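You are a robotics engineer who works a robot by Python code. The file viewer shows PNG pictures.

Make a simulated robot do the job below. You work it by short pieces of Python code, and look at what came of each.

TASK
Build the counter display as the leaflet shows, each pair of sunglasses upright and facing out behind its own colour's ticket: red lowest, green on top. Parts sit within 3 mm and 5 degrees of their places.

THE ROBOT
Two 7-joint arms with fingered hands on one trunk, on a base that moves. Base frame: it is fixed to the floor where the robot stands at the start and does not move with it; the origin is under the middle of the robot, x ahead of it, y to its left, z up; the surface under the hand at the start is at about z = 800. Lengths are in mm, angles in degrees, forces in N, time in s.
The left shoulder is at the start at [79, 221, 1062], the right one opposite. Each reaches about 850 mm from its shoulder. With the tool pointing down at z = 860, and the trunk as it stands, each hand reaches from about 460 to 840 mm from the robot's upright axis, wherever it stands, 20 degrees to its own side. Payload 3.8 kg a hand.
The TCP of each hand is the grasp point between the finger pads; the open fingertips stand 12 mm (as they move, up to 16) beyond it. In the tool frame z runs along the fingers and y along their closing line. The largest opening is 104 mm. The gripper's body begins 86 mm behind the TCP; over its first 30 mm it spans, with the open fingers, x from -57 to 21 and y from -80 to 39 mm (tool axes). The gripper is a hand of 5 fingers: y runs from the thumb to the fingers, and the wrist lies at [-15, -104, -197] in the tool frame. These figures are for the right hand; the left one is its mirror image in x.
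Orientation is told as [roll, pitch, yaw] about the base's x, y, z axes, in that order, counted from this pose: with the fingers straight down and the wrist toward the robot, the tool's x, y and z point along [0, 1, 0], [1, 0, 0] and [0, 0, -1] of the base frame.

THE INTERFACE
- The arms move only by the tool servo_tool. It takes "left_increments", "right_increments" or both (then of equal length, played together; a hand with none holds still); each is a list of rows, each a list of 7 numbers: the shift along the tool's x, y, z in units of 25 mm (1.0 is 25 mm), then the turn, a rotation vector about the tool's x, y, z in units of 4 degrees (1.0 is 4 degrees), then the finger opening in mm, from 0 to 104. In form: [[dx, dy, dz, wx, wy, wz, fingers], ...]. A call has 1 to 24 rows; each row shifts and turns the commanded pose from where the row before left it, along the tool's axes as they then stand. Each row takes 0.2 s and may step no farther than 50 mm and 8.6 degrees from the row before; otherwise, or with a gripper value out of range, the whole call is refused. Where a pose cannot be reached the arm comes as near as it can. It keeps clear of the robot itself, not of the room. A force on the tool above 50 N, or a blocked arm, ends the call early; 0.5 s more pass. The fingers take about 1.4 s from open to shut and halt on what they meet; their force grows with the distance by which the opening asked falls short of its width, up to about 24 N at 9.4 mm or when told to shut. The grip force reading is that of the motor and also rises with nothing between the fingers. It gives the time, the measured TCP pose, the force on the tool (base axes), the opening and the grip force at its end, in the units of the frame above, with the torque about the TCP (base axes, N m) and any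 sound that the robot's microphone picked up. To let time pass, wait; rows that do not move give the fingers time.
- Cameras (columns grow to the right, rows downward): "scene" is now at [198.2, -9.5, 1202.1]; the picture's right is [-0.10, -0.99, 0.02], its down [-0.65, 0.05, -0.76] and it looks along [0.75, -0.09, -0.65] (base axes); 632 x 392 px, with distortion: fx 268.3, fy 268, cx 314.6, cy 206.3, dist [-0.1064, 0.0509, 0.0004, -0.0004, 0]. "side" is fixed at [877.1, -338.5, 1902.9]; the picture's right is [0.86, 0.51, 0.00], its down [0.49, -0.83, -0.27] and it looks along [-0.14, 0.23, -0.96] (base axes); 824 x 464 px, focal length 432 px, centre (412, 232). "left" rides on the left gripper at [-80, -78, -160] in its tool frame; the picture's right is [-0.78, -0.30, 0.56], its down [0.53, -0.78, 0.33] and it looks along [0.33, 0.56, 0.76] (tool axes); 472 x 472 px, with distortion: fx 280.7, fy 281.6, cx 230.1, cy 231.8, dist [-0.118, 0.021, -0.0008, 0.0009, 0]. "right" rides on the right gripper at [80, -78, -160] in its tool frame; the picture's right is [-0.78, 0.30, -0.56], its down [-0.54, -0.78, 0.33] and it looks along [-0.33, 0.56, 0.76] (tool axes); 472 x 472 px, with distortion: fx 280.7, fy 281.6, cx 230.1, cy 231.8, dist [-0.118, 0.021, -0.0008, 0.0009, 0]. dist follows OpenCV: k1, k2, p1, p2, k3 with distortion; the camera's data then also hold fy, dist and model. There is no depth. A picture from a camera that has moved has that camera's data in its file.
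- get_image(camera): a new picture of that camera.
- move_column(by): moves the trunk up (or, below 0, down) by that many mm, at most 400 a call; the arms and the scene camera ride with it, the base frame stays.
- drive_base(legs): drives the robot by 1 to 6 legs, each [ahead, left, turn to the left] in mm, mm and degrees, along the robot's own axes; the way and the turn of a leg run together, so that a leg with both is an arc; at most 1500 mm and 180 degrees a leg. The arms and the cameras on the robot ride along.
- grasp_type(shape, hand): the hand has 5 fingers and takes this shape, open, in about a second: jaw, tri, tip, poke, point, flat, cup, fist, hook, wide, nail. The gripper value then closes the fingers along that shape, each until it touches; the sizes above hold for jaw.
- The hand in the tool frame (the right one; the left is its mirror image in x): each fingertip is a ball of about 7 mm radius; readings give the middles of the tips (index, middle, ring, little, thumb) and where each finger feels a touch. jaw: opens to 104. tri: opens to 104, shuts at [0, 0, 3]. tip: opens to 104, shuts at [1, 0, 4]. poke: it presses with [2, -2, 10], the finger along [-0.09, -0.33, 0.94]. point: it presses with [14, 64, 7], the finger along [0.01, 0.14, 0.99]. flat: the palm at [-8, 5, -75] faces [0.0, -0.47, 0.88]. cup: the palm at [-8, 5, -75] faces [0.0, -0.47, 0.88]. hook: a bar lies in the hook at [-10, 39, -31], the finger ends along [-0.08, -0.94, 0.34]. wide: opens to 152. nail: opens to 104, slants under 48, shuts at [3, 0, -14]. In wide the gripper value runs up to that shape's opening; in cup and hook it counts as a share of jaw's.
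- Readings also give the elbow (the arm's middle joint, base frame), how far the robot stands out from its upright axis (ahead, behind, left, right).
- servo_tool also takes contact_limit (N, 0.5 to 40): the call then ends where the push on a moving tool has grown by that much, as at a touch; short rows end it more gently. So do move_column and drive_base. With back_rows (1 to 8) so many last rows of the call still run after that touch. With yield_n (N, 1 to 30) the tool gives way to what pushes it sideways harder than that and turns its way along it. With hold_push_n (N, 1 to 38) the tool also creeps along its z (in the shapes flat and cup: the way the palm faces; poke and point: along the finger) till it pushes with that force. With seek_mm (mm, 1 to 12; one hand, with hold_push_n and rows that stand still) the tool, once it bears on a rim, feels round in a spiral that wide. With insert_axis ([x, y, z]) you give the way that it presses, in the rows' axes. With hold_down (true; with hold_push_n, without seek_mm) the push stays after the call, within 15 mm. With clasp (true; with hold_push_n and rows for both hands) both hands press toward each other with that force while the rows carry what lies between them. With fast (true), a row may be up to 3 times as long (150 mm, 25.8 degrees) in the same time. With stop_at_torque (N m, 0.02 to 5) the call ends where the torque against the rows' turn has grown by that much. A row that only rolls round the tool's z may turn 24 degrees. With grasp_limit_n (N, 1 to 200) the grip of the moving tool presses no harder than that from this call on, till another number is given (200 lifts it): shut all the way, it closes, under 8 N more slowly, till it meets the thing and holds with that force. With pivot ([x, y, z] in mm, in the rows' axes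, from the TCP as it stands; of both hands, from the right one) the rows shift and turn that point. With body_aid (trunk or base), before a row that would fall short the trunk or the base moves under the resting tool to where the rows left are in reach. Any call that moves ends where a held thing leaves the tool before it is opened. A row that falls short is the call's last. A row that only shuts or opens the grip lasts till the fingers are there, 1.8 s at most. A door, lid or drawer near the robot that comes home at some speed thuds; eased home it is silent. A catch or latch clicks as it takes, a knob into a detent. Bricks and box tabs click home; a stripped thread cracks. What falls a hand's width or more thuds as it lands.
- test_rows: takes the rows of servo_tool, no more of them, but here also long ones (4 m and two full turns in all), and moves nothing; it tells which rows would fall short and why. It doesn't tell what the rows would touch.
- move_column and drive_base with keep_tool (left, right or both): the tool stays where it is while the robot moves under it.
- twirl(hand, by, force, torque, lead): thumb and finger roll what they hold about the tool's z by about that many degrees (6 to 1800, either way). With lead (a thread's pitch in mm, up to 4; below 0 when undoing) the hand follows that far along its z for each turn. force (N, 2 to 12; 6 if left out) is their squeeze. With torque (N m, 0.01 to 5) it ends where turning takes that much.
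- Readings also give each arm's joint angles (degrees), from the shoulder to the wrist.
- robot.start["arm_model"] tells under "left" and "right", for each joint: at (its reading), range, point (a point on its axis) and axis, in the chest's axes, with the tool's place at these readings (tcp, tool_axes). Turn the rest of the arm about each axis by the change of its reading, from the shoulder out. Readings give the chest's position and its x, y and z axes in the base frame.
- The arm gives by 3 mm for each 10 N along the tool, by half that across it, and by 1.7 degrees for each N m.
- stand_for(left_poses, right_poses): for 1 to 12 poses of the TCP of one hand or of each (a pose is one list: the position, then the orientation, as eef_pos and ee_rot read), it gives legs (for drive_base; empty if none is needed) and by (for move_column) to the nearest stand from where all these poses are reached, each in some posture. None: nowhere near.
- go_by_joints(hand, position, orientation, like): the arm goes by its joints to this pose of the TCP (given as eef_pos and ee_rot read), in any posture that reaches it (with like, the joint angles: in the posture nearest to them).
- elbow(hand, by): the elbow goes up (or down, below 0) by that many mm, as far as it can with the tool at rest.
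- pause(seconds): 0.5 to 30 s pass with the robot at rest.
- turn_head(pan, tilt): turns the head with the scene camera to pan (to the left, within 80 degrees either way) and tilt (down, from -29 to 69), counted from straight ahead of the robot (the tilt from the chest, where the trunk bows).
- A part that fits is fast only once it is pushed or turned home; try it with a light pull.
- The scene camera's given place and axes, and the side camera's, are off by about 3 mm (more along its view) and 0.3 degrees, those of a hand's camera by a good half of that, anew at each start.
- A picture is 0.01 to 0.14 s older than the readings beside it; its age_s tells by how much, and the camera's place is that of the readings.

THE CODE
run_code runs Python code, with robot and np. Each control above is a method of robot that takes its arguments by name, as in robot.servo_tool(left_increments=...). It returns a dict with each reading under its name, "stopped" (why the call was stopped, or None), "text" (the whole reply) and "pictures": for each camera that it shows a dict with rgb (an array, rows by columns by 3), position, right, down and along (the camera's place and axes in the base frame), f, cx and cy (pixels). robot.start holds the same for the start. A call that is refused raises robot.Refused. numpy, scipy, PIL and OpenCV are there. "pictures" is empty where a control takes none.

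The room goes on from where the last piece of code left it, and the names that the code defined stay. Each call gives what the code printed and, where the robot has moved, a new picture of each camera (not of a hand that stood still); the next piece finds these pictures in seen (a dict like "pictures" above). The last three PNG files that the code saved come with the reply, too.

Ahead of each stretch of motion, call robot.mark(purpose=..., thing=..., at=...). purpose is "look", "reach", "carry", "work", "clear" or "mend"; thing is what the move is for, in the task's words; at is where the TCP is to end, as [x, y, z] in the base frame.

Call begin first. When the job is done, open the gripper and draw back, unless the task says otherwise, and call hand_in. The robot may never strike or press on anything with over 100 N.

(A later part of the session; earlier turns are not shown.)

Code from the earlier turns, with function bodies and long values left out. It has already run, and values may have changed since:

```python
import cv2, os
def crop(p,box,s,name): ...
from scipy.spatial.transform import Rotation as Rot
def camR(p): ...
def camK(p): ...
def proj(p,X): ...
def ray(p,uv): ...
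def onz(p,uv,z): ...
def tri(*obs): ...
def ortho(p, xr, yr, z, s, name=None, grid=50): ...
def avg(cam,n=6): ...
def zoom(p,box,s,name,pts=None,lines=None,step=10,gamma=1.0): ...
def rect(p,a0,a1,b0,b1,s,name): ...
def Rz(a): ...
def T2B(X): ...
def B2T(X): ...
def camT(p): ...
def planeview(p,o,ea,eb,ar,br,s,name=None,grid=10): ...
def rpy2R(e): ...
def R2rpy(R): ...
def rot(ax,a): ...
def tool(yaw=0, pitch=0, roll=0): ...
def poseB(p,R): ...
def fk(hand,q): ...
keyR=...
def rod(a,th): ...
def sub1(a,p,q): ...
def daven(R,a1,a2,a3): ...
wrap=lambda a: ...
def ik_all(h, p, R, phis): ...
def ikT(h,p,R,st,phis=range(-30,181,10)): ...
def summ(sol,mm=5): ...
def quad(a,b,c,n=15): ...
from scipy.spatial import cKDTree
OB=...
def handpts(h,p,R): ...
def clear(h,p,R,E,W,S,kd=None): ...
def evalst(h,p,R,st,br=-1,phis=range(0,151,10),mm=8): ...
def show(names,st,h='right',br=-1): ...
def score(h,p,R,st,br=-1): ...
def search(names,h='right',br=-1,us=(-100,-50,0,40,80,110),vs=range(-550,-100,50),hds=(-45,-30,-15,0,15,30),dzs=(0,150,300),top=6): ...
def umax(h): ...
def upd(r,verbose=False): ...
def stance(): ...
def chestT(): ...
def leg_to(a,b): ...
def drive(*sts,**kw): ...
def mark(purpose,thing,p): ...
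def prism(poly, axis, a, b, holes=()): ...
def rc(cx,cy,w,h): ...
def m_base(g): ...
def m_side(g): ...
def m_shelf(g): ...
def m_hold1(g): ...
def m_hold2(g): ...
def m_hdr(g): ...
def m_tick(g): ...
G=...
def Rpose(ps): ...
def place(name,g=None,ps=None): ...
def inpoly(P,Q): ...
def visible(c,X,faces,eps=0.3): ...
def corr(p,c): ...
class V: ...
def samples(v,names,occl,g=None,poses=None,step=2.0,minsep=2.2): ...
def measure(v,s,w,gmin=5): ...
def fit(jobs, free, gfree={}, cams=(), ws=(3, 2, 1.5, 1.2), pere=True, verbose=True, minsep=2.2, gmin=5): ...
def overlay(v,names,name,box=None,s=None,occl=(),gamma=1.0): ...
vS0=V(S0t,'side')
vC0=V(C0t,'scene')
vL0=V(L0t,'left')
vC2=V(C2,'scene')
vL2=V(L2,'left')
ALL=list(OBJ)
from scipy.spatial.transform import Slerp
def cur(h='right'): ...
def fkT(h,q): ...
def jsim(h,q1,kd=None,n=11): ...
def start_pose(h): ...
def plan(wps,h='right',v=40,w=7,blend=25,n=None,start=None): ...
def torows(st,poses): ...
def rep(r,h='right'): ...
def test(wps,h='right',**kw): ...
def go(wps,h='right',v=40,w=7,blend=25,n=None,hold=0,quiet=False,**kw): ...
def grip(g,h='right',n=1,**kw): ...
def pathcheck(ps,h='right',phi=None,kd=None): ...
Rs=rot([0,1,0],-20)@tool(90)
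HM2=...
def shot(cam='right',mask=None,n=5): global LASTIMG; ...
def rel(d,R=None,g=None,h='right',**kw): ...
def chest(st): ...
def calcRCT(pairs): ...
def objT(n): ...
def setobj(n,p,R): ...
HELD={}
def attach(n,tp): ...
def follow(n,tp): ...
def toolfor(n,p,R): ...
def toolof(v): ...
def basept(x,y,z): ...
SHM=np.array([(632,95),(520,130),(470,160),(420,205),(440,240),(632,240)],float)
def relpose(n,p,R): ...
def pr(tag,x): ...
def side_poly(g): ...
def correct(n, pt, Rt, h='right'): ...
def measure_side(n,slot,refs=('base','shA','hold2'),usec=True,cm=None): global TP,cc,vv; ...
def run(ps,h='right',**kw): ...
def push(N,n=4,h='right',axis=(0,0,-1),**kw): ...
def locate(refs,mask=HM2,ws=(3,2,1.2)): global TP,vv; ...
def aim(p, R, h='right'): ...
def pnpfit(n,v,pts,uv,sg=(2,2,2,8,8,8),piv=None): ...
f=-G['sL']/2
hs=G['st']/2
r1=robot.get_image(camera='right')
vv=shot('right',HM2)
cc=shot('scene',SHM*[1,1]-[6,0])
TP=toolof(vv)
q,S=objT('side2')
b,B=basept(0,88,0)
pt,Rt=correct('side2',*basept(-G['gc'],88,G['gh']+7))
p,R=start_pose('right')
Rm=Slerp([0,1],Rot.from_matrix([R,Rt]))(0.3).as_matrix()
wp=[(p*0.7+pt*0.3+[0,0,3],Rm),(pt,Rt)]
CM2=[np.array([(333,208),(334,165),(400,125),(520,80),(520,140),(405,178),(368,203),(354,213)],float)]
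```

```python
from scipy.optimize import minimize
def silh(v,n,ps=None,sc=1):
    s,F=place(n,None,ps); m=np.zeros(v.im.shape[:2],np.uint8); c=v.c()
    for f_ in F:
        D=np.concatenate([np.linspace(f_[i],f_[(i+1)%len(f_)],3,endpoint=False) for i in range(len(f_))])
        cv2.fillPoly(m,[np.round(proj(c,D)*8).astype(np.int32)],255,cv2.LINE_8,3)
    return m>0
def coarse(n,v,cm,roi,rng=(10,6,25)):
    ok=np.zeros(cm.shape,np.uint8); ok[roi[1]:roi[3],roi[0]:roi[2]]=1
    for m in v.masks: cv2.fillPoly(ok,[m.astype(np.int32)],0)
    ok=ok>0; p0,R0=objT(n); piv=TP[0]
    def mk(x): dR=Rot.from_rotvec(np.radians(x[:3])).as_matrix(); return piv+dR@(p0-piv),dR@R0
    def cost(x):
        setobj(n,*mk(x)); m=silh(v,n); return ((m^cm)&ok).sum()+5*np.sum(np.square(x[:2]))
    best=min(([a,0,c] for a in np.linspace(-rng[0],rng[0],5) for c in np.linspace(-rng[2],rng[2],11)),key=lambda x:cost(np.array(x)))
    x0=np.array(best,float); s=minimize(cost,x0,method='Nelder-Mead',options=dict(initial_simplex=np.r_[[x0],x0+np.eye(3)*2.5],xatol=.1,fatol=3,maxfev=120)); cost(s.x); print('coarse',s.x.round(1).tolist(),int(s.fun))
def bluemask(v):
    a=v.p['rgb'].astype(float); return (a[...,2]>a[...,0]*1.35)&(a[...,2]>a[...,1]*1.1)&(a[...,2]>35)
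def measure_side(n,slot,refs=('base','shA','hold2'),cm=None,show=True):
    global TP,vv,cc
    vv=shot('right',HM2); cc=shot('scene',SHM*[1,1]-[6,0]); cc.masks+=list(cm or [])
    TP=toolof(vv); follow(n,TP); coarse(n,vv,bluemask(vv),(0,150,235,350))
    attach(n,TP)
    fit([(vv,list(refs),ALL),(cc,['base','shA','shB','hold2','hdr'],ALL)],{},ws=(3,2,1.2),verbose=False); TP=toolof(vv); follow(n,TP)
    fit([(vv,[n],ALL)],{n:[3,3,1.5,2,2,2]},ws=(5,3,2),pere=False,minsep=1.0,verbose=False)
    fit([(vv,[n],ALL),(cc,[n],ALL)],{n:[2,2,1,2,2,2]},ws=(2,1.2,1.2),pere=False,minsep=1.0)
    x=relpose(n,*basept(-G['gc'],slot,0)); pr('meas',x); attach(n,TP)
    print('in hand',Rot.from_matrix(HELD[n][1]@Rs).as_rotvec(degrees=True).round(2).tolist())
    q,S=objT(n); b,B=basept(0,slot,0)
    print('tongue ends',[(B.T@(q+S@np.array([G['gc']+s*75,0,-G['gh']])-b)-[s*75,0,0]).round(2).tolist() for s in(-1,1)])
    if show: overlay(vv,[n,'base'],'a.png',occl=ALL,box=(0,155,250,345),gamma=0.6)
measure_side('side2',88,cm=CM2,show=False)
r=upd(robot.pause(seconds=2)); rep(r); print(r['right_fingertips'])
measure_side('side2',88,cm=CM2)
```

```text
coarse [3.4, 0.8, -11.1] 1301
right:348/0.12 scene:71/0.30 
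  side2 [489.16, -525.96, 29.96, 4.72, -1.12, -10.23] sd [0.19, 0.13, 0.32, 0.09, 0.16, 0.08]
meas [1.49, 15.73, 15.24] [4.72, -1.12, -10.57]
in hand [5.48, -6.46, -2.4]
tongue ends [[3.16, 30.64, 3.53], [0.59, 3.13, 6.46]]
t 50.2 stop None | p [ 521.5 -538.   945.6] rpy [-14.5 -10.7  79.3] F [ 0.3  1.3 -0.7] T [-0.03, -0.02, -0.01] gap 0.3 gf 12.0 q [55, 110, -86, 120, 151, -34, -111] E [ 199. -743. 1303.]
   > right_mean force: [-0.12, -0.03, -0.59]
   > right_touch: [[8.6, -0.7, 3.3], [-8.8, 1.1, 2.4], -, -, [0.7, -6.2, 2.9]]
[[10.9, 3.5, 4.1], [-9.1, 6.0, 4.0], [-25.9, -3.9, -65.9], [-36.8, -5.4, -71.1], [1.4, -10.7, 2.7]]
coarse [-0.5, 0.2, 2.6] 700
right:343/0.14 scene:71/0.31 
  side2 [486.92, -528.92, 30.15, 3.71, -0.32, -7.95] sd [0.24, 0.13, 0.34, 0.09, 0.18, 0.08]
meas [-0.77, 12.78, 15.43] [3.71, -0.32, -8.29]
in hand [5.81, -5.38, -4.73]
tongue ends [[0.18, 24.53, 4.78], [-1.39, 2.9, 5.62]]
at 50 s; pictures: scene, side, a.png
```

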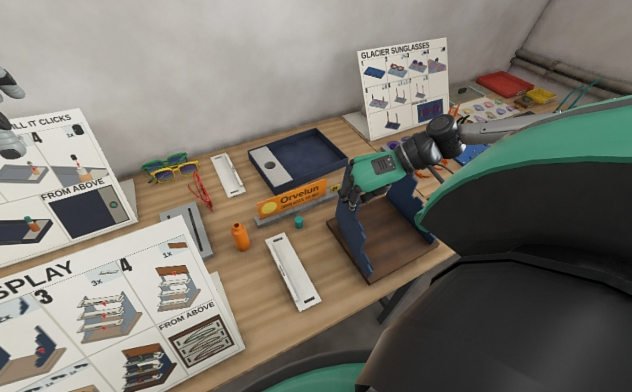

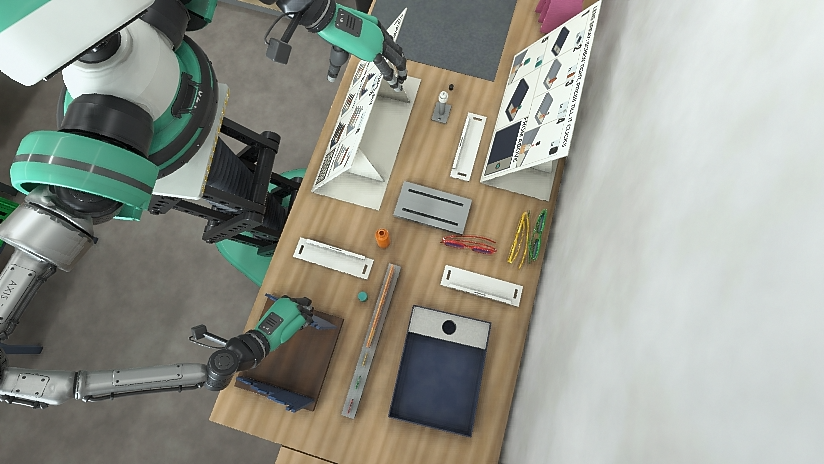

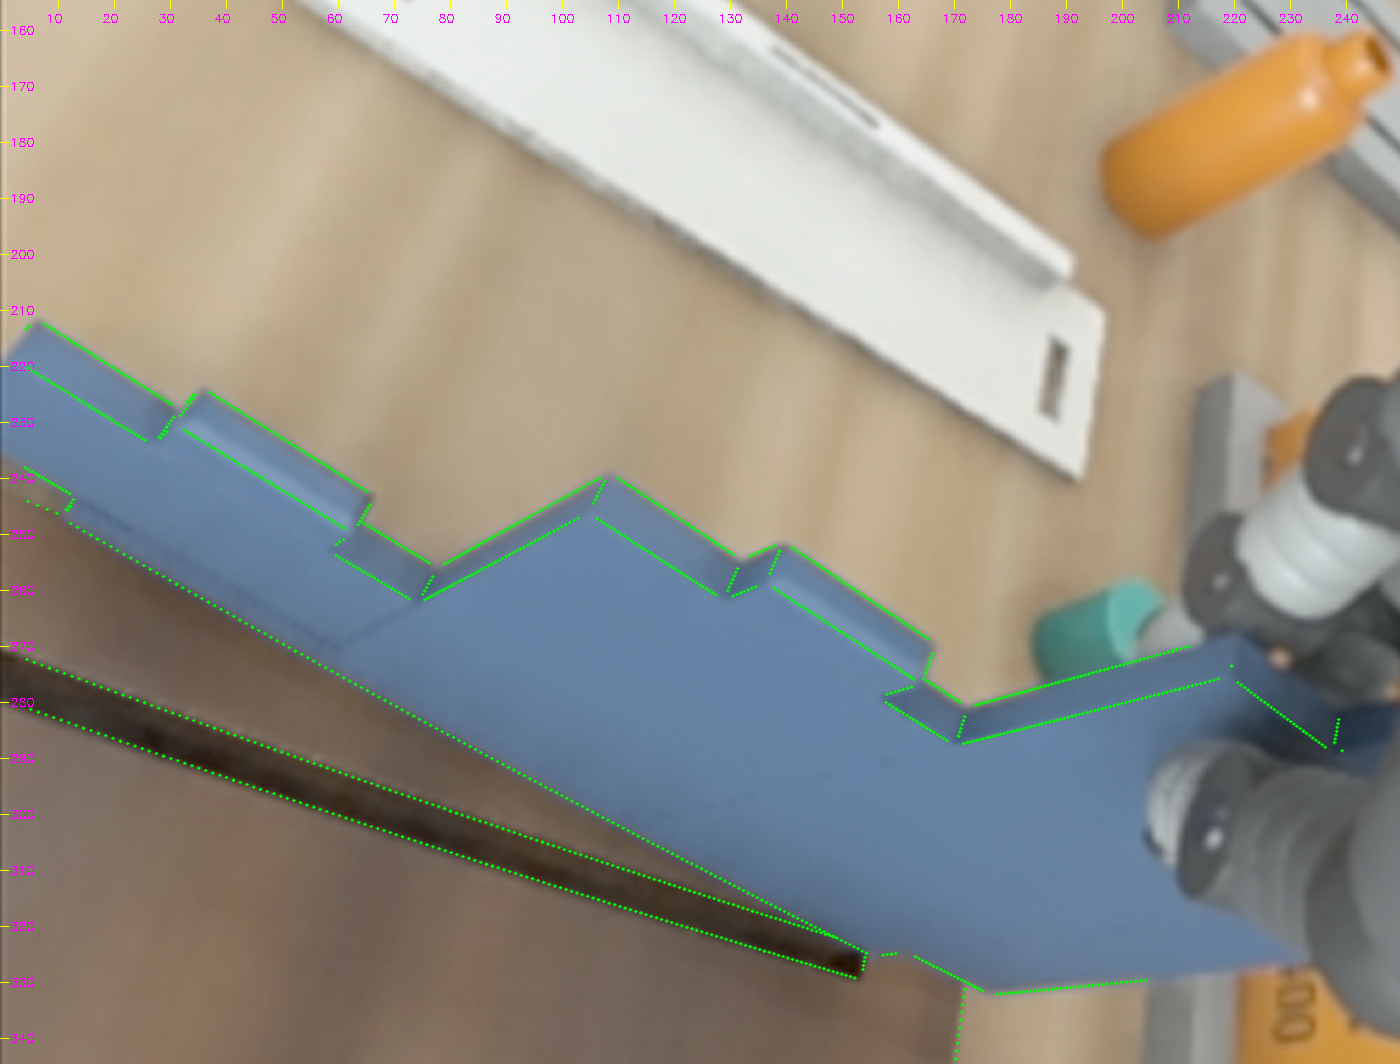

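```python
for k in range(3):
    r=upd(robot.pause(seconds=0.5)); print(r['time_s'],r['right_fingertips'],r['right_finger_gap'],r['right_grasp_force'])
    measure_side('side2',88,cm=CM2,show=False)
```

```text
50.7 [[10.9, 3.5, 4.1], [-9.1, 6.0, 4.0], [-25.9, -3.9, -65.9], [-36.8, -5.4, -71.1], [1.4, -10.7, 2.7]] 0.3 12.5
coarse [0.3, -0.7, 0.4] 688
right:342/0.13 scene:72/0.32 
  side2 [486.93, -528.91, 30.11, 3.7, -0.32, -7.96] sd [0.24, 0.13, 0.34, 0.09, 0.18, 0.08]
meas [-0.76, 12.8, 15.38] [3.7, -0.32, -8.3]
in hand [5.81, -5.38, -4.73]
tongue ends [[0.2, 24.55, 4.74], [-1.38, 2.9, 5.57]]
51.2 [[10.9, 3.5, 4.1], [-9.1, 6.0, 4.0], [-25.9, -3.9, -65.9], [-36.8, -5.4, -71.1], [1.4, -10.7, 2.7]] 0.5 12.1
coarse [0.5, -0.6, 1.0] 659
right:344/0.13 scene:68/0.30 
  side2 [486.91, -529.1, 30.18, 3.75, -0.3, -7.62] sd [0.25, 0.13, 0.34, 0.09, 0.18, 0.08]
meas [-0.79, 12.6, 15.46] [3.75, -0.3, -7.96]
in hand [5.67, -5.32, -5.03]
tongue ends [[0.1, 23.92, 4.84], [-1.34, 3.15, 5.62]]
51.7 [[10.9, 3.5, 4.1], [-9.1, 6.0, 4.0], [-25.9, -3.9, -65.9], [-36.8, -5.4, -71.1], [-0.3, -10.9, 3.5]] 0.0 11.8
coarse [0.2, -0.6, 2.1] 600
right:333/0.12 scene:78/0.34 
  side2 [486.51, -530.25, 30.27, 3.6, -0.11, -5.96] sd [0.25, 0.13, 0.34, 0.09, 0.19, 0.08]
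meas [-1.19, 11.46, 15.54] [3.6, -0.11, -6.3]
in hand [5.32, -4.93, -6.62]
tongue ends [[-0.64, 20.54, 5.18], [-1.54, 4.09, 5.47]]
at 52 s; pictures: scene, side
```

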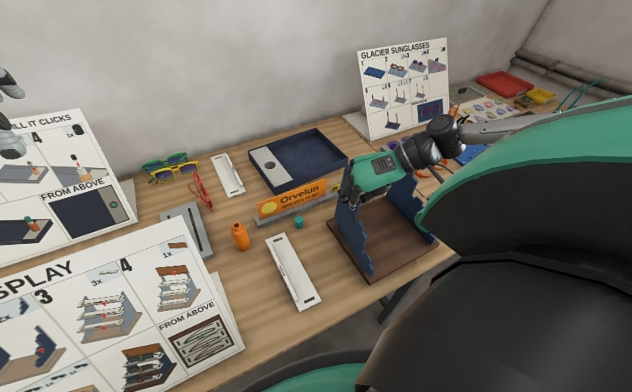

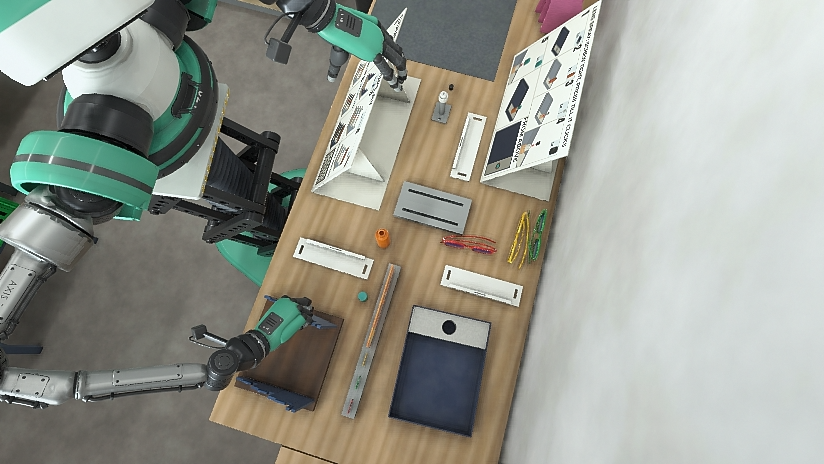

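```python
b,B=basept(-G['gc'],88,G['gh']+4.5)
pt,Rt=correct('side2',b,B@rot([0,1,0],1.5)); print(pt-start_pose('right')[0],R2rpy(Rt))
r=go([(pt,Rt)],v=10,w=3)
measure_side('side2',88,cm=CM2)
```

```text
[ 5.  -0.5 -1.8] [-13.4  -6.6  85.1]
t 52.9 stop None | p [ 526.7 -538.4  943.6] rpy [-13.1  -7.   85.5] F [-0.8 -0.5 -1.6] T [0.01, -0.01, -0.01] gap 0.0 gf 12.1 q [52, 107, -80, 117, 143, -40, -106] E [ 218. -742. 1297.]
   > right_touch: [[8.8, -1.4, 3.9], [-9.8, 1.9, 2.9], -, -, [0.4, -6.1, 2.4]]
   > right joints allow a turn about the tool's z of: [80.0, -140.0]
coarse [0.4, -0.2, 0.9] 601
right:301/0.15 scene:56/0.28 
  side2 [488.41, -542.2, 28.65, 0.25, 1.59, 0.58] sd [0.26, 0.13, 0.36, 0.1, 0.21, 0.08]
meas [0.64, -0.51, 13.93] [0.25, 1.59, 0.24]
in hand [5.06, -4.97, -6.74]
tongue ends [[0.39, -0.79, 5.83], [0.33, -0.15, 1.66]]
at 53 s; pictures: scene, right, side, a.png
```

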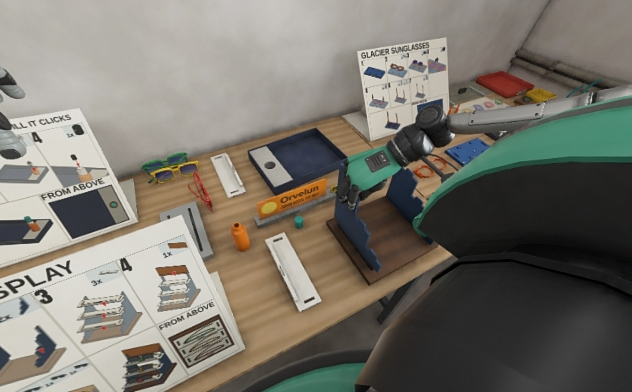

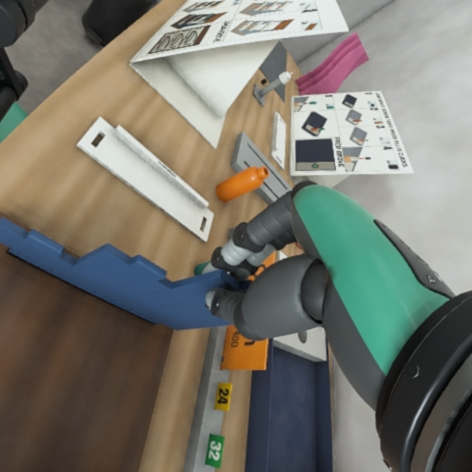

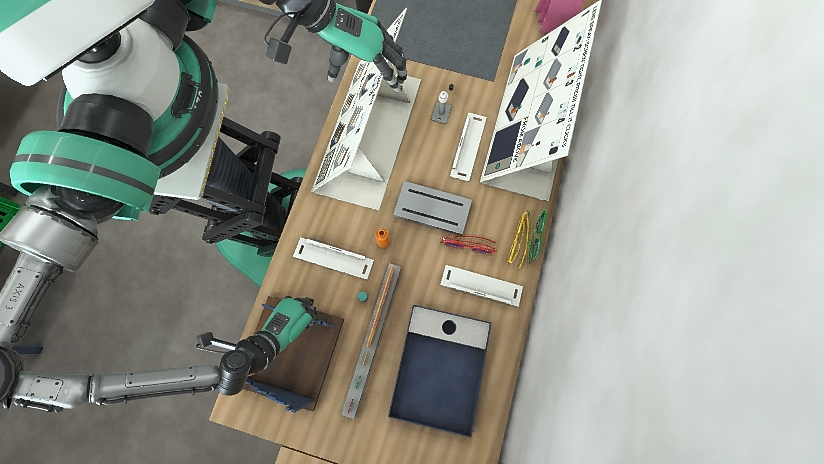

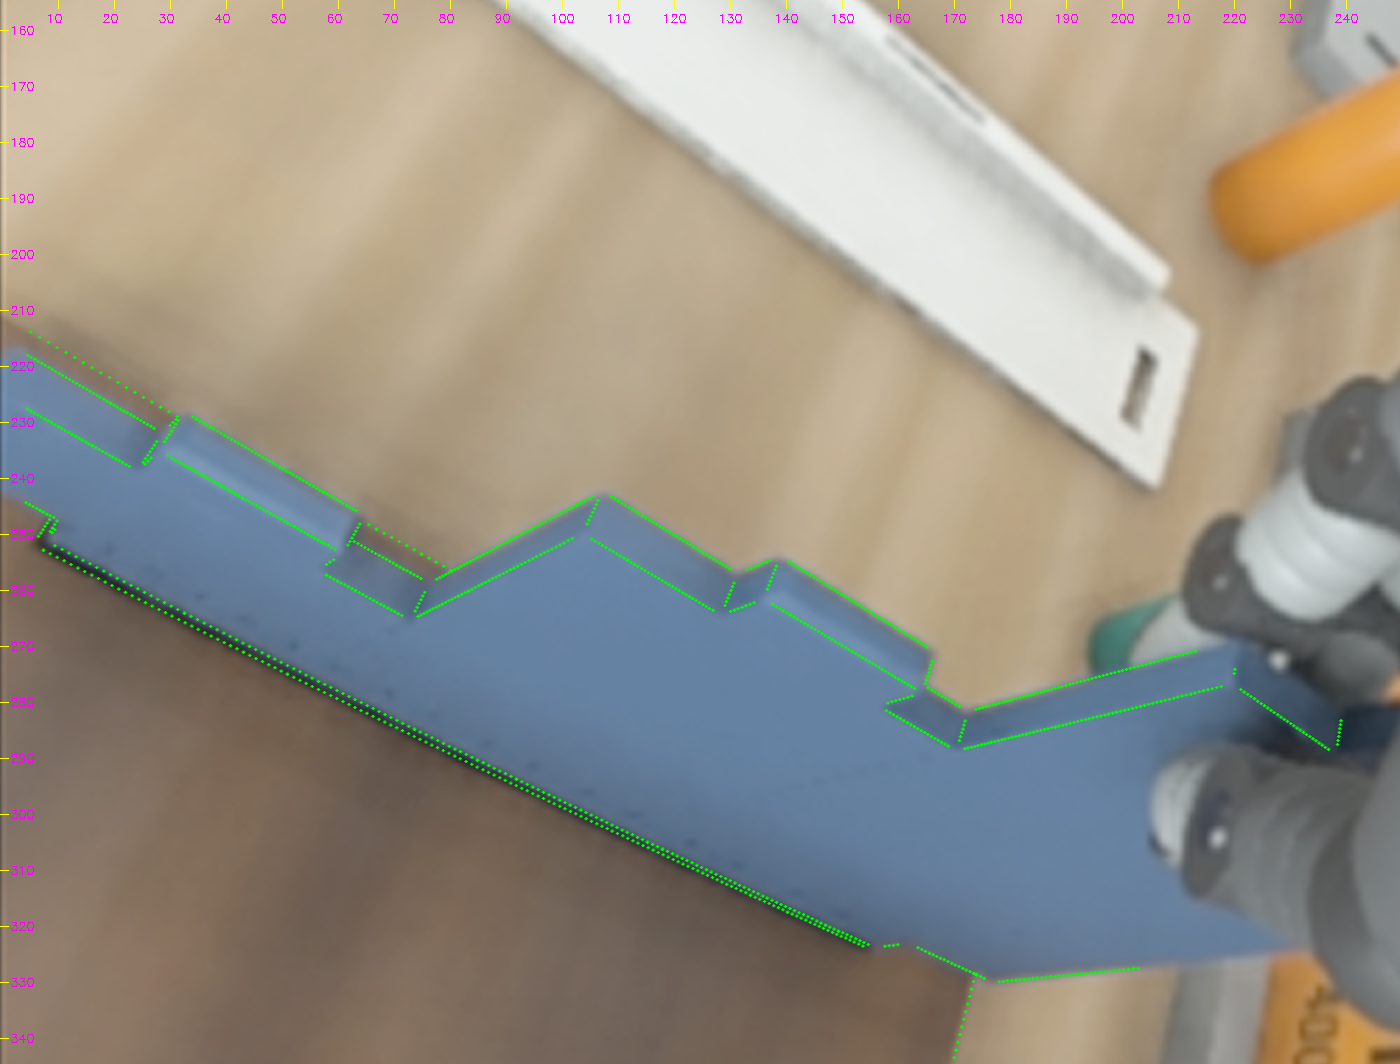

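```python
ps=[]
for z,pi in ((11,1.55),(8,1.5),(5.5,1.1),(3,0.5),(1,0.1),(-0.5,0),(-2,0)):
    b,B=basept(-G['gc']+0.3,88,z); ps.append((*correct('side2',b,B@rot([0,1,0],pi)),0))
mark('work','second side panel into the base slot',ps[-1][0])
r=run(ps,contact_limit=5)
measure_side('side2',88,cm=CM2)
```

```text
t 54.6 stop None | p [ 523.8 -538.4  929.1] rpy [-15.   -6.8  85.2] F [0.1 0.4 3.3] T [0.02, -0.0, 0.0] gap 0.4 gf 11.6 q [52, 107, -83, 118, 144, -36, -110] E [ 217. -744. 1293.]
   > right_touch: [[9.0, -0.1, 4.9], [-10.0, 1.9, 2.4], -, -, [1.2, -5.9, 2.3]]
   > right joints allow a turn about the tool's z of: [90.0, -150.0]
coarse [1.3, -1.5, 0.1] 749
right:249/0.19 scene:50/0.26 
  side2 [488.34, -541.75, 15.2, -0.22, 0.08, 0.16] sd [0.33, 0.2, 0.38, 0.18, 0.28, 0.08]
meas [0.58, -0.05, 0.48] [-0.22, 0.08, -0.18]
in hand [5.17, -4.66, -6.74]
tongue ends [[0.56, 0.16, -9.66], [0.56, -0.32, -9.85]]
at 55 s; pictures: scene, right, side, a.png
```

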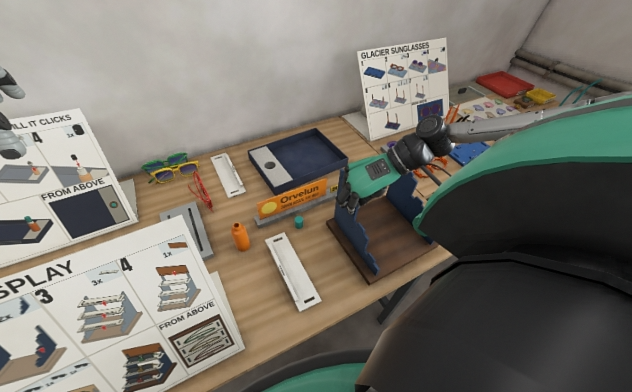

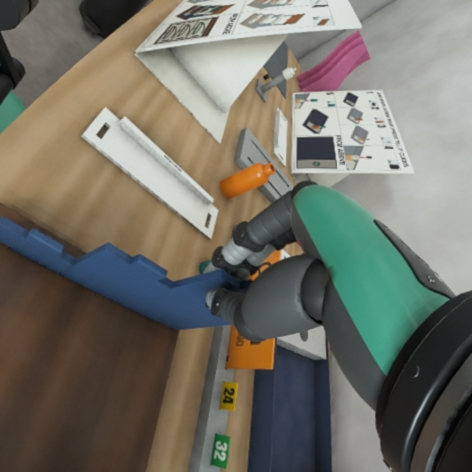

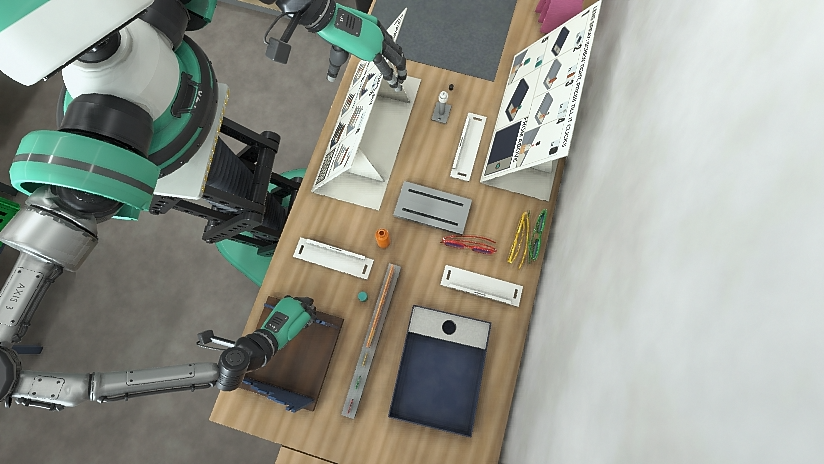

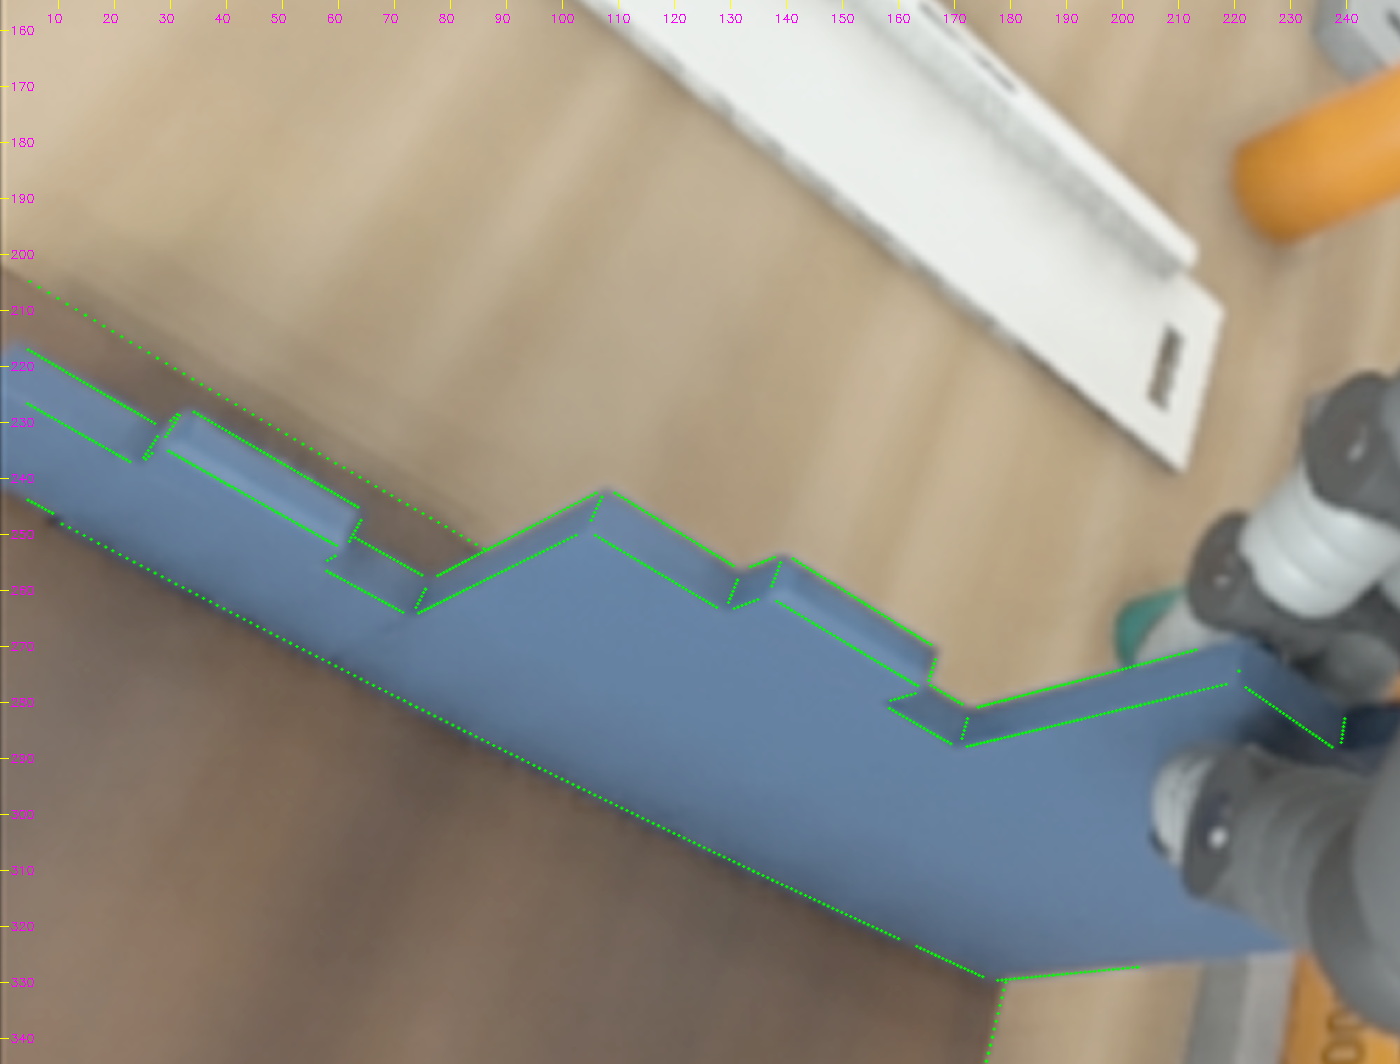

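```python
mark('clear','second side panel',(505,-538,1030))
r=grip(32)
setobj('side2',*basept(-G['gc'],88,0))
# leaflet edge from corrected cameras
print(tri((vC0.c(),(360.5,291.5)),(vL0.c(),(443.5,258)),(vS0.c(),(311,191.5))))
print(tri((vC0.c(),(336.5,104)),(vL0.c(),(296,62.5)),(vL2.c(),(402,299.5)),(vC2.c(),(186,217))))
zoom(vv.p,(130,0,380,170),5,'a.png'); zoom(vC2.p,(150,200,280,370),7,'b.png')
```

```text
t 56.3 stop None | p [ 523.1 -537.9  930. ] rpy [-15.   -6.7  85.2] F [-0.6 -0.4  0.7] T [-0.02, -0.03, 0.04] gap 31.1 gf 0.1 q [52, 106, -83, 118, 144, -36, -110] E [ 218. -745. 1301.]
   > right_mean force: [-0.35, -0.12, 0.76]
   > right_touch: [-, -, -, [-52.8, 16.4, -42.9], -]
   > right joints allow a turn about the tool's z of: [90.0, -150.0]
   tips [[8.5, 23.3, 4.1], [-8.8, 23.1, 4.4], [-24.6, -7.3, -55.4], [-36.3, -8.3, -61.7], [-0.4, -23.1, 3.4]]
(array([ 388.9, -222. ,  803.9]), [array([-0.2, -0. ]), array([ 0.2, -0.1]), array([-0.1,  0. ])])
(array([ 542.1, -222.1, 1061.3]), [array([-0.1,  1.6]), array([1.3, 0.7]), array([2.8, 0.7]), array([-2.6, -2.1])])
at 56 s; pictures: scene, right, side, a.png, b.png
```

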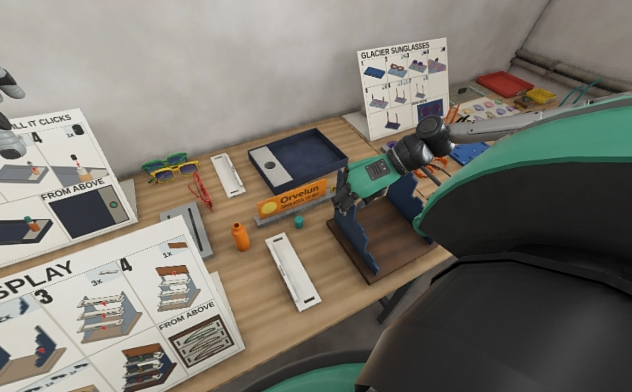

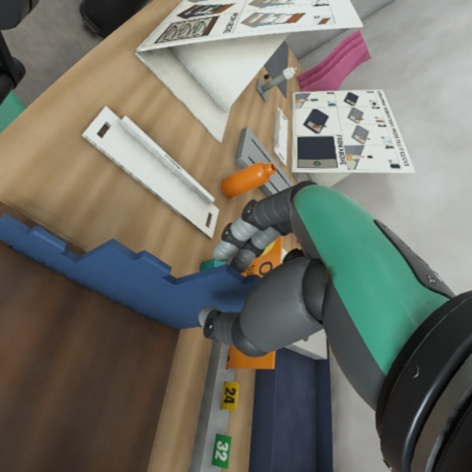

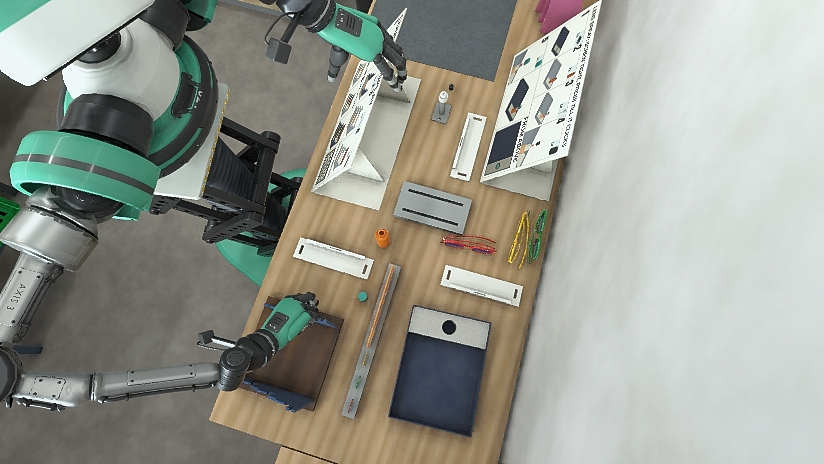

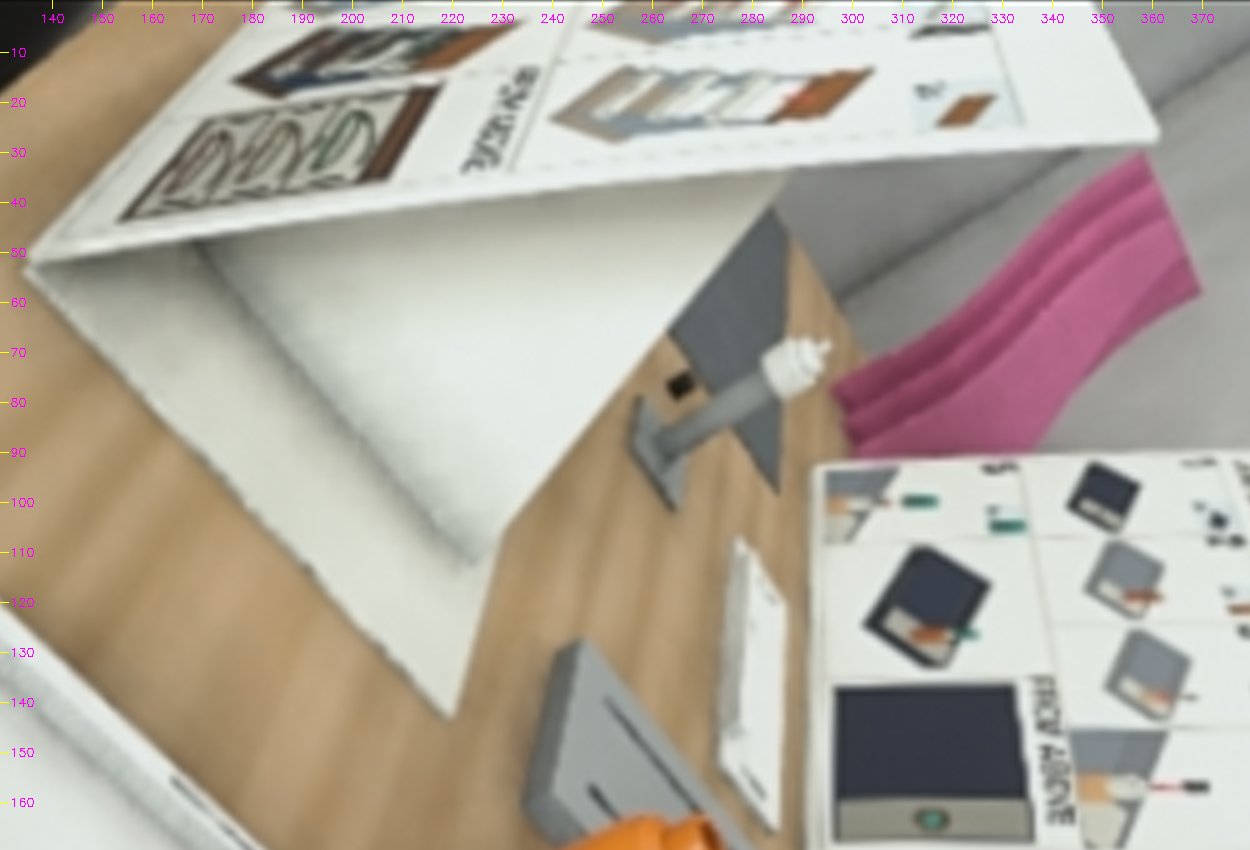

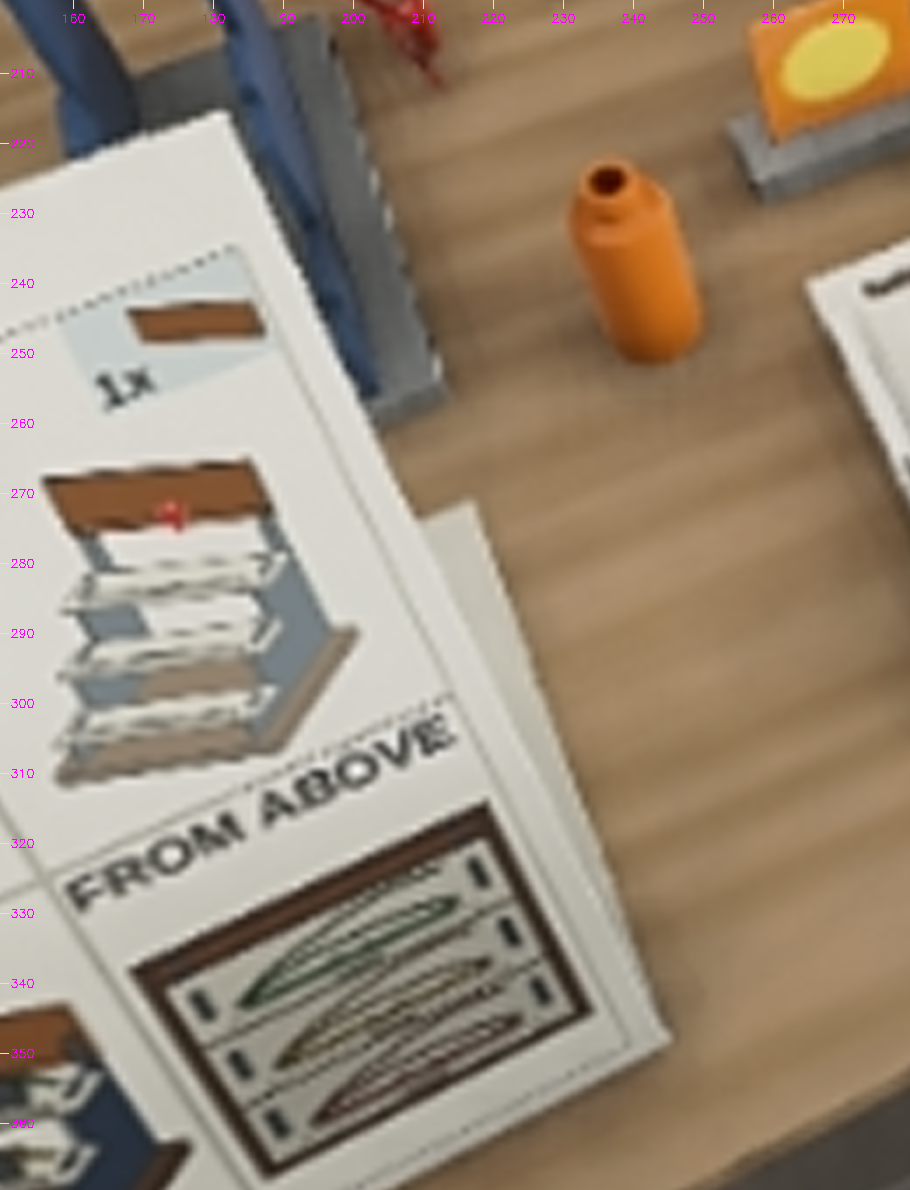

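```python
print(tri((vC0.c(),(336.5,104)),(vL0.c(),(296,62.5)),(vv.c(),(361.3,26.8)),(vC2.c(),(182,215.7))))
print(tri((vC0.c(),(360.5,291.5)),(vS0.c(),(311,191.5)),(vv.c(),(134.5,53)),(vC2.c(),(245.5,348.3))))
LE=np.linspace([389,-222,803],[545,-222,1065],150)
def wristpts(h,q,st):
    c,Rc=chest(st); p,R,pts,ax=fk(h,q); W=c+Rc@pts[5]; a=Rc@ax[5]; E=c+Rc@pts[3]
    e1=np.cross(a,[0,0,1.]); e1/=np.linalg.norm(e1); e2=np.cross(a,e1)
    t=np.linspace(0,2*np.pi,24); ring=np.cos(t)[:,None]*e1+np.sin(t)[:,None]*e2
    return np.concatenate([W+s*a+30*ring for s in(-36,-18,0,18,36)]),a,W,E
def toolA(tilt,yaw=-90.5): return tool(yaw,-tilt)
for st in [(0,-250,-15,0),(0,-300,-15,0),(20,-280,-25,0),(40,-250,-30,0),(-30,-300,-10,0),(40,-330,-25,0)]:
    print(st)
    for tilt in (0,3):
        o=''
        for ph,q,mg,E,W in ikT('right',(505,-378,811),toolA(tilt),st,range(0,141,20)):
            if q[5]<0 and q[1]<140 and abs(q[2])<110:
                P,a,W,E=wristpts('right',q,st); d=cKDTree(LE).query(P)[0].min(); o+=f' {ph}:m{mg:.0f}/c{d:.0f}/q7 {q[6]:.0f}'
        print('  ',tilt,o)
    keyR['low']=((422,-630,856),tool(0)); keyR['lowup']=((415,-630,900),tool(0)); keyR['mid']=((478,-630,904),tool(0)); keyR['top']=((534,-630,952),tool(0))
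    show(['low','lowup','mid','top'],st)
```

```text
(array([ 539.1, -220.4, 1065. ]), [array([-0.2, -0.1]), array([ 0.5, -0.2]), array([-0.6, -0.1]), array([-0.2, -0.5])])
(array([ 389.4, -222.3,  803.3]), [array([-0.2, -0.1]), array([0.1, 0.3]), array([-0.4, -0.6]), array([-0.2, -0.1])])
(0, -250, -15, 0)
   0  40:m3/c10/q7 121 60:m5/c11/q7 126 80:m5/c12/q7 129
   3  20:m2/c19/q7 116 40:m6/c20/q7 121 60:m9/c21/q7 126 80:m9/c22/q7 130
  low    phi 0..100 best 30 m44 c106 [11, 26, -7, 100, 30, -67, -4]
  lowup  phi 0..140 best 30 m38 c150 [12, 28, -5, 106, 32, -74, -2]
  mid    phi 0..100 best 60 m52 c154 [37, 46, -40, 92, 46, -58, 16]
  top    phi 0..100 best 80 m63 c202 [69, 47, -74, 81, 62, -51, 22]
(0, -300, -15, 0)
   0 
   3 
  low    phi 0..100 best 20 m40 c106 [9, 17, -7, 104, 21, -70, -4]
  lowup  phi 0..100 best 20 m34 c150 [10, 18, -6, 110, 22, -78, -2]
  mid    phi 0..100 best 50 m47 c154 [32, 38, -35, 97, 36, -65, 18]
  top    phi 0..100 best 80 m58 c202 [70, 45, -76, 86, 56, -54, 31]
(20, -280, -25, 0)
   0 
   3 
  low    phi 0..100 best 40 m46 c106 [22, 30, -30, 98, 32, -63, 6]
  lowup  phi 0..100 best 30 m40 c150 [19, 24, -20, 104, 29, -74, 1]
  mid    phi 0..100 best 60 m54 c154 [47, 36, -54, 90, 44, -59, 18]
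  top    phi 0..100 best 80 m57 c202 [73, 34, -80, 78, 61, -52, 23]
(40, -250, -30, 0)
   0 
   3 
  low    phi 0..100 best 40 m50 c106 [25, 29, -31, 94, 36, -62, -1]
  lowup  phi 0..100 best 40 m43 c150 [26, 30, -29, 101, 38, -69, 1]
  mid    phi 0..100 best 70 m58 c154 [57, 38, -67, 86, 53, -52, 17]
  top    phi 0..100 best 90 m54 c202 [82, 31, -92, 74, 71, -45, 19]
(-30, -300, -10, 0)
   0 
   3 
  low    phi 0..100 best 30 m42 c106 [10, 26, -10, 102, 25, -67, 4]
  lowup  phi 0..100 best 20 m36 c150 [10, 19, -2, 108, 22, -77, -2]
  mid    phi 0..100 best 50 m50 c154 [31, 39, -31, 94, 36, -65, 18]
  top    phi 0..100 best 80 m61 c202 [69, 47, -74, 83, 57, -53, 30]
(40, -330, -25, 0)
   0 
   3 
  low    phi 0..90 best 20 m38 c106 [11, 15, -20, 106, 19, -71, -1]
  lowup  phi 0..90 best 20 m32 c150 [12, 16, -18, 112, 20, -78, 0]
  mid    phi 0..100 best 50 m45 c154 [38, 32, -46, 99, 34, -66, 21]
  top    phi 0..100 best 80 m56 c202 [73, 34, -81, 88, 54, -55, 34]
at 56 s; pictures: none, as the robot has not moved
```

```python
LE=np.linspace([389,-222,803],[540,-221,1065],150); LK=cKDTree(np.r_[OB['leaf1'],LE])
res=[]
for u in (-120,-80,-40,0,40):
  for v in (-300,-250,-200,-150,-100):
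    for hd in (-30,-20,-10,0,10):
        st=(u,v,hd,0); best=None
        for ph,q,mg,E,W in ikT('right',(505,-378,811),toolA(3),st,range(20,121,20)):
            if q[5]<0 and q[1]<140 and abs(q[2])<110:
                P,a,W,E=wristpts('right',q,st); d=LK.query(P)[0].min(); d2=LK.query(np.linspace(W,E,12)[1:])[0].min()-28
                s=min(mg,d,d2)
                if best is None or s>best[0]: best=(s,ph,mg,d,d2,q)
        if best and best[0]>12: res.append((best,st,min(score('right',*keyR[k],st) for k in('low','lowup'))))
res.sort(key=lambda x:-min(x[0][0],x[2])-0.05*x[0][2])
for b,st,s in res[:22]: print(st,'ph',b[1],'m%.0f c%.0f cf%.0f'%b[2:5],b[5].round(),'low',round(s))
```

```text
(40, -100, -10, 0) ph 100 m27 c26 cf61 [  76.   25. -107.   74.   57.  -88.  141.] low 49
(0, -100, 0, 0) ph 100 m27 c26 cf61 [  74.   34. -104.   74.   58.  -88.  141.] low 49
(0, -100, 10, 0) ph 100 m26 c29 cf62 [  71.   50. -102.   85.   56.  -89.  146.] low 42
(-40, -150, 10, 0) ph 100 m26 c28 cf62 [  73.   38. -103.   72.   60.  -89.  144.] low 41
(-40, -100, 10, 0) ph 100 m28 c26 cf61 [  72.   44. -100.   74.   58.  -87.  140.] low 49
(-40, -250, 0, 0) ph 100 m26 c25 cf62 [  74.    4. -107.   44.   65.  -89.  139.] low 34
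(40, -100, 0, 0) ph 100 m25 c29 cf63 [  74.   40. -106.   85.   56.  -90.  147.] low 42
(0, -150, 0, 0) ph 100 m25 c28 cf62 [  75.   27. -106.   72.   60.  -90.  144.] low 40
(0, -200, -10, 0) ph 100 m26 c25 cf61 [  75.    4. -108.   53.   63.  -89.  139.] low 40
(-80, -250, 10, 0) ph 100 m26 c25 cf61 [  74.   14. -104.   45.   66.  -89.  139.] low 35
(-40, -200, 0, 0) ph 100 m26 c25 cf61 [  74.   13. -106.   52.   63.  -89.  139.] low 40
(40, -150, -10, 0) ph 100 m25 c28 cf62 [  76.   18. -109.   72.   60.  -90.  145.] low 40
(-80, -200, 10, 0) ph 100 m27 c25 cf61 [  74.   23. -103.   52.   63.  -88.  138.] low 41
(-40, -200, 10, 0) ph 100 m24 c29 cf63 [  74.   30. -104.   68.   63.  -91.  147.] low 34
(0, -150, -10, 0) ph 100 m27 c24 cf61 [  75.   11. -107.   58.   61.  -88.  137.] low 47
(-40, -150, 0, 0) ph 100 m28 c24 cf61 [  74.   21. -105.   57.   61.  -87.  137.] low 47
(40, -150, -20, 0) ph 100 m26 c24 cf61 [  75.    3. -110.   59.   60.  -88.  137.] low 48
(-80, -300, 10, 0) ph 100 m26 c24 cf61 [  73.    3. -105.   31.   68.  -89.  137.] low 30
(-80, -150, 10, 0) ph 100 m28 c24 cf60 [  73.   31. -101.   57.   61.  -87.  136.] low 49
(0, -200, 0, 0) ph 100 m24 c30 cf63 [  75.   20. -107.   68.   63.  -91.  147.] low 33
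(40, -200, -10, 0) ph 100 m24 c30 cf63 [  76.   10. -110.   68.   63.  -91.  147.] low 32
(-40, -250, 10, 0) ph 100 m23 c30 cf63 [  75.   22. -105.   62.   66.  -92.  149.] low 28
at 56 s; pictures: none, as the robot has not moved
```

```python
p,R=cur()
r=go([(p+[-14,0,25],R,34),(p+[-25,0,70],R,40),(p+[-40,0,110],tool(75),55)],v=30,blend=20)
mark('reach','first shelf',(505,-378,811))
r=drive((0,-200,0,0))
RA=toolA(3)
wp=[((400,-470,1020),tool(0),68),((470,-392,950),tool(-70,-2),68),((495,-380,875),RA,68)]
ps=test(wp,v=40,w=8,blend=40); pathcheck(ps[::3]+ps[-1:],phi=90)
```

```text
t 58.4 stop None | p [ 484.3 -538.3 1037.5] rpy [-0.1 -0.5 75.2] F [-0.8  0.3  0.1] T [0.05, -0.02, 0.02] gap 54.1 gf 0.0 q [45, 121, -60, 128, 141, -50, -76] E [ 176. -728. 1361.]
   > right joints allow a turn about the tool's z of: [40.0, -100.0]
legs [[-140.   50.  -10.]] stopped None stance [  -3.5 -201.     0.     0. ]
21 rows: right hand would fall short: row 7, 8, 9, 10, 11, 12, 13, 14, 15, 16, 17, 18, 19, 20 (row 7: joint 2, 5 at its end (1 is at the shoulder); short by 7.0 mm and 3.0 degrees; another posture of the arm reaches the last pose; with body_aid the robot looks for a place from which the rows are in reach)
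[ 289. -553. 1035.] [(90, 15, 346)]
[ 331. -522. 1029.] [(90, 8, 279)]
[ 374. -489. 1023.] [(90, 5, 269)]
[ 410. -459. 1010.] [(90, 7, 236)]
[ 434. -432.  986.] [(90, 16, 159)]
[ 459. -405.  961.] [(90, 12, 89)]
[ 486. -384.  903.] [(90, 10, 60)]
[ 495. -380.  875.] [(90, 11, 45)]
at 60 s; pictures: scene, right, left, side
```

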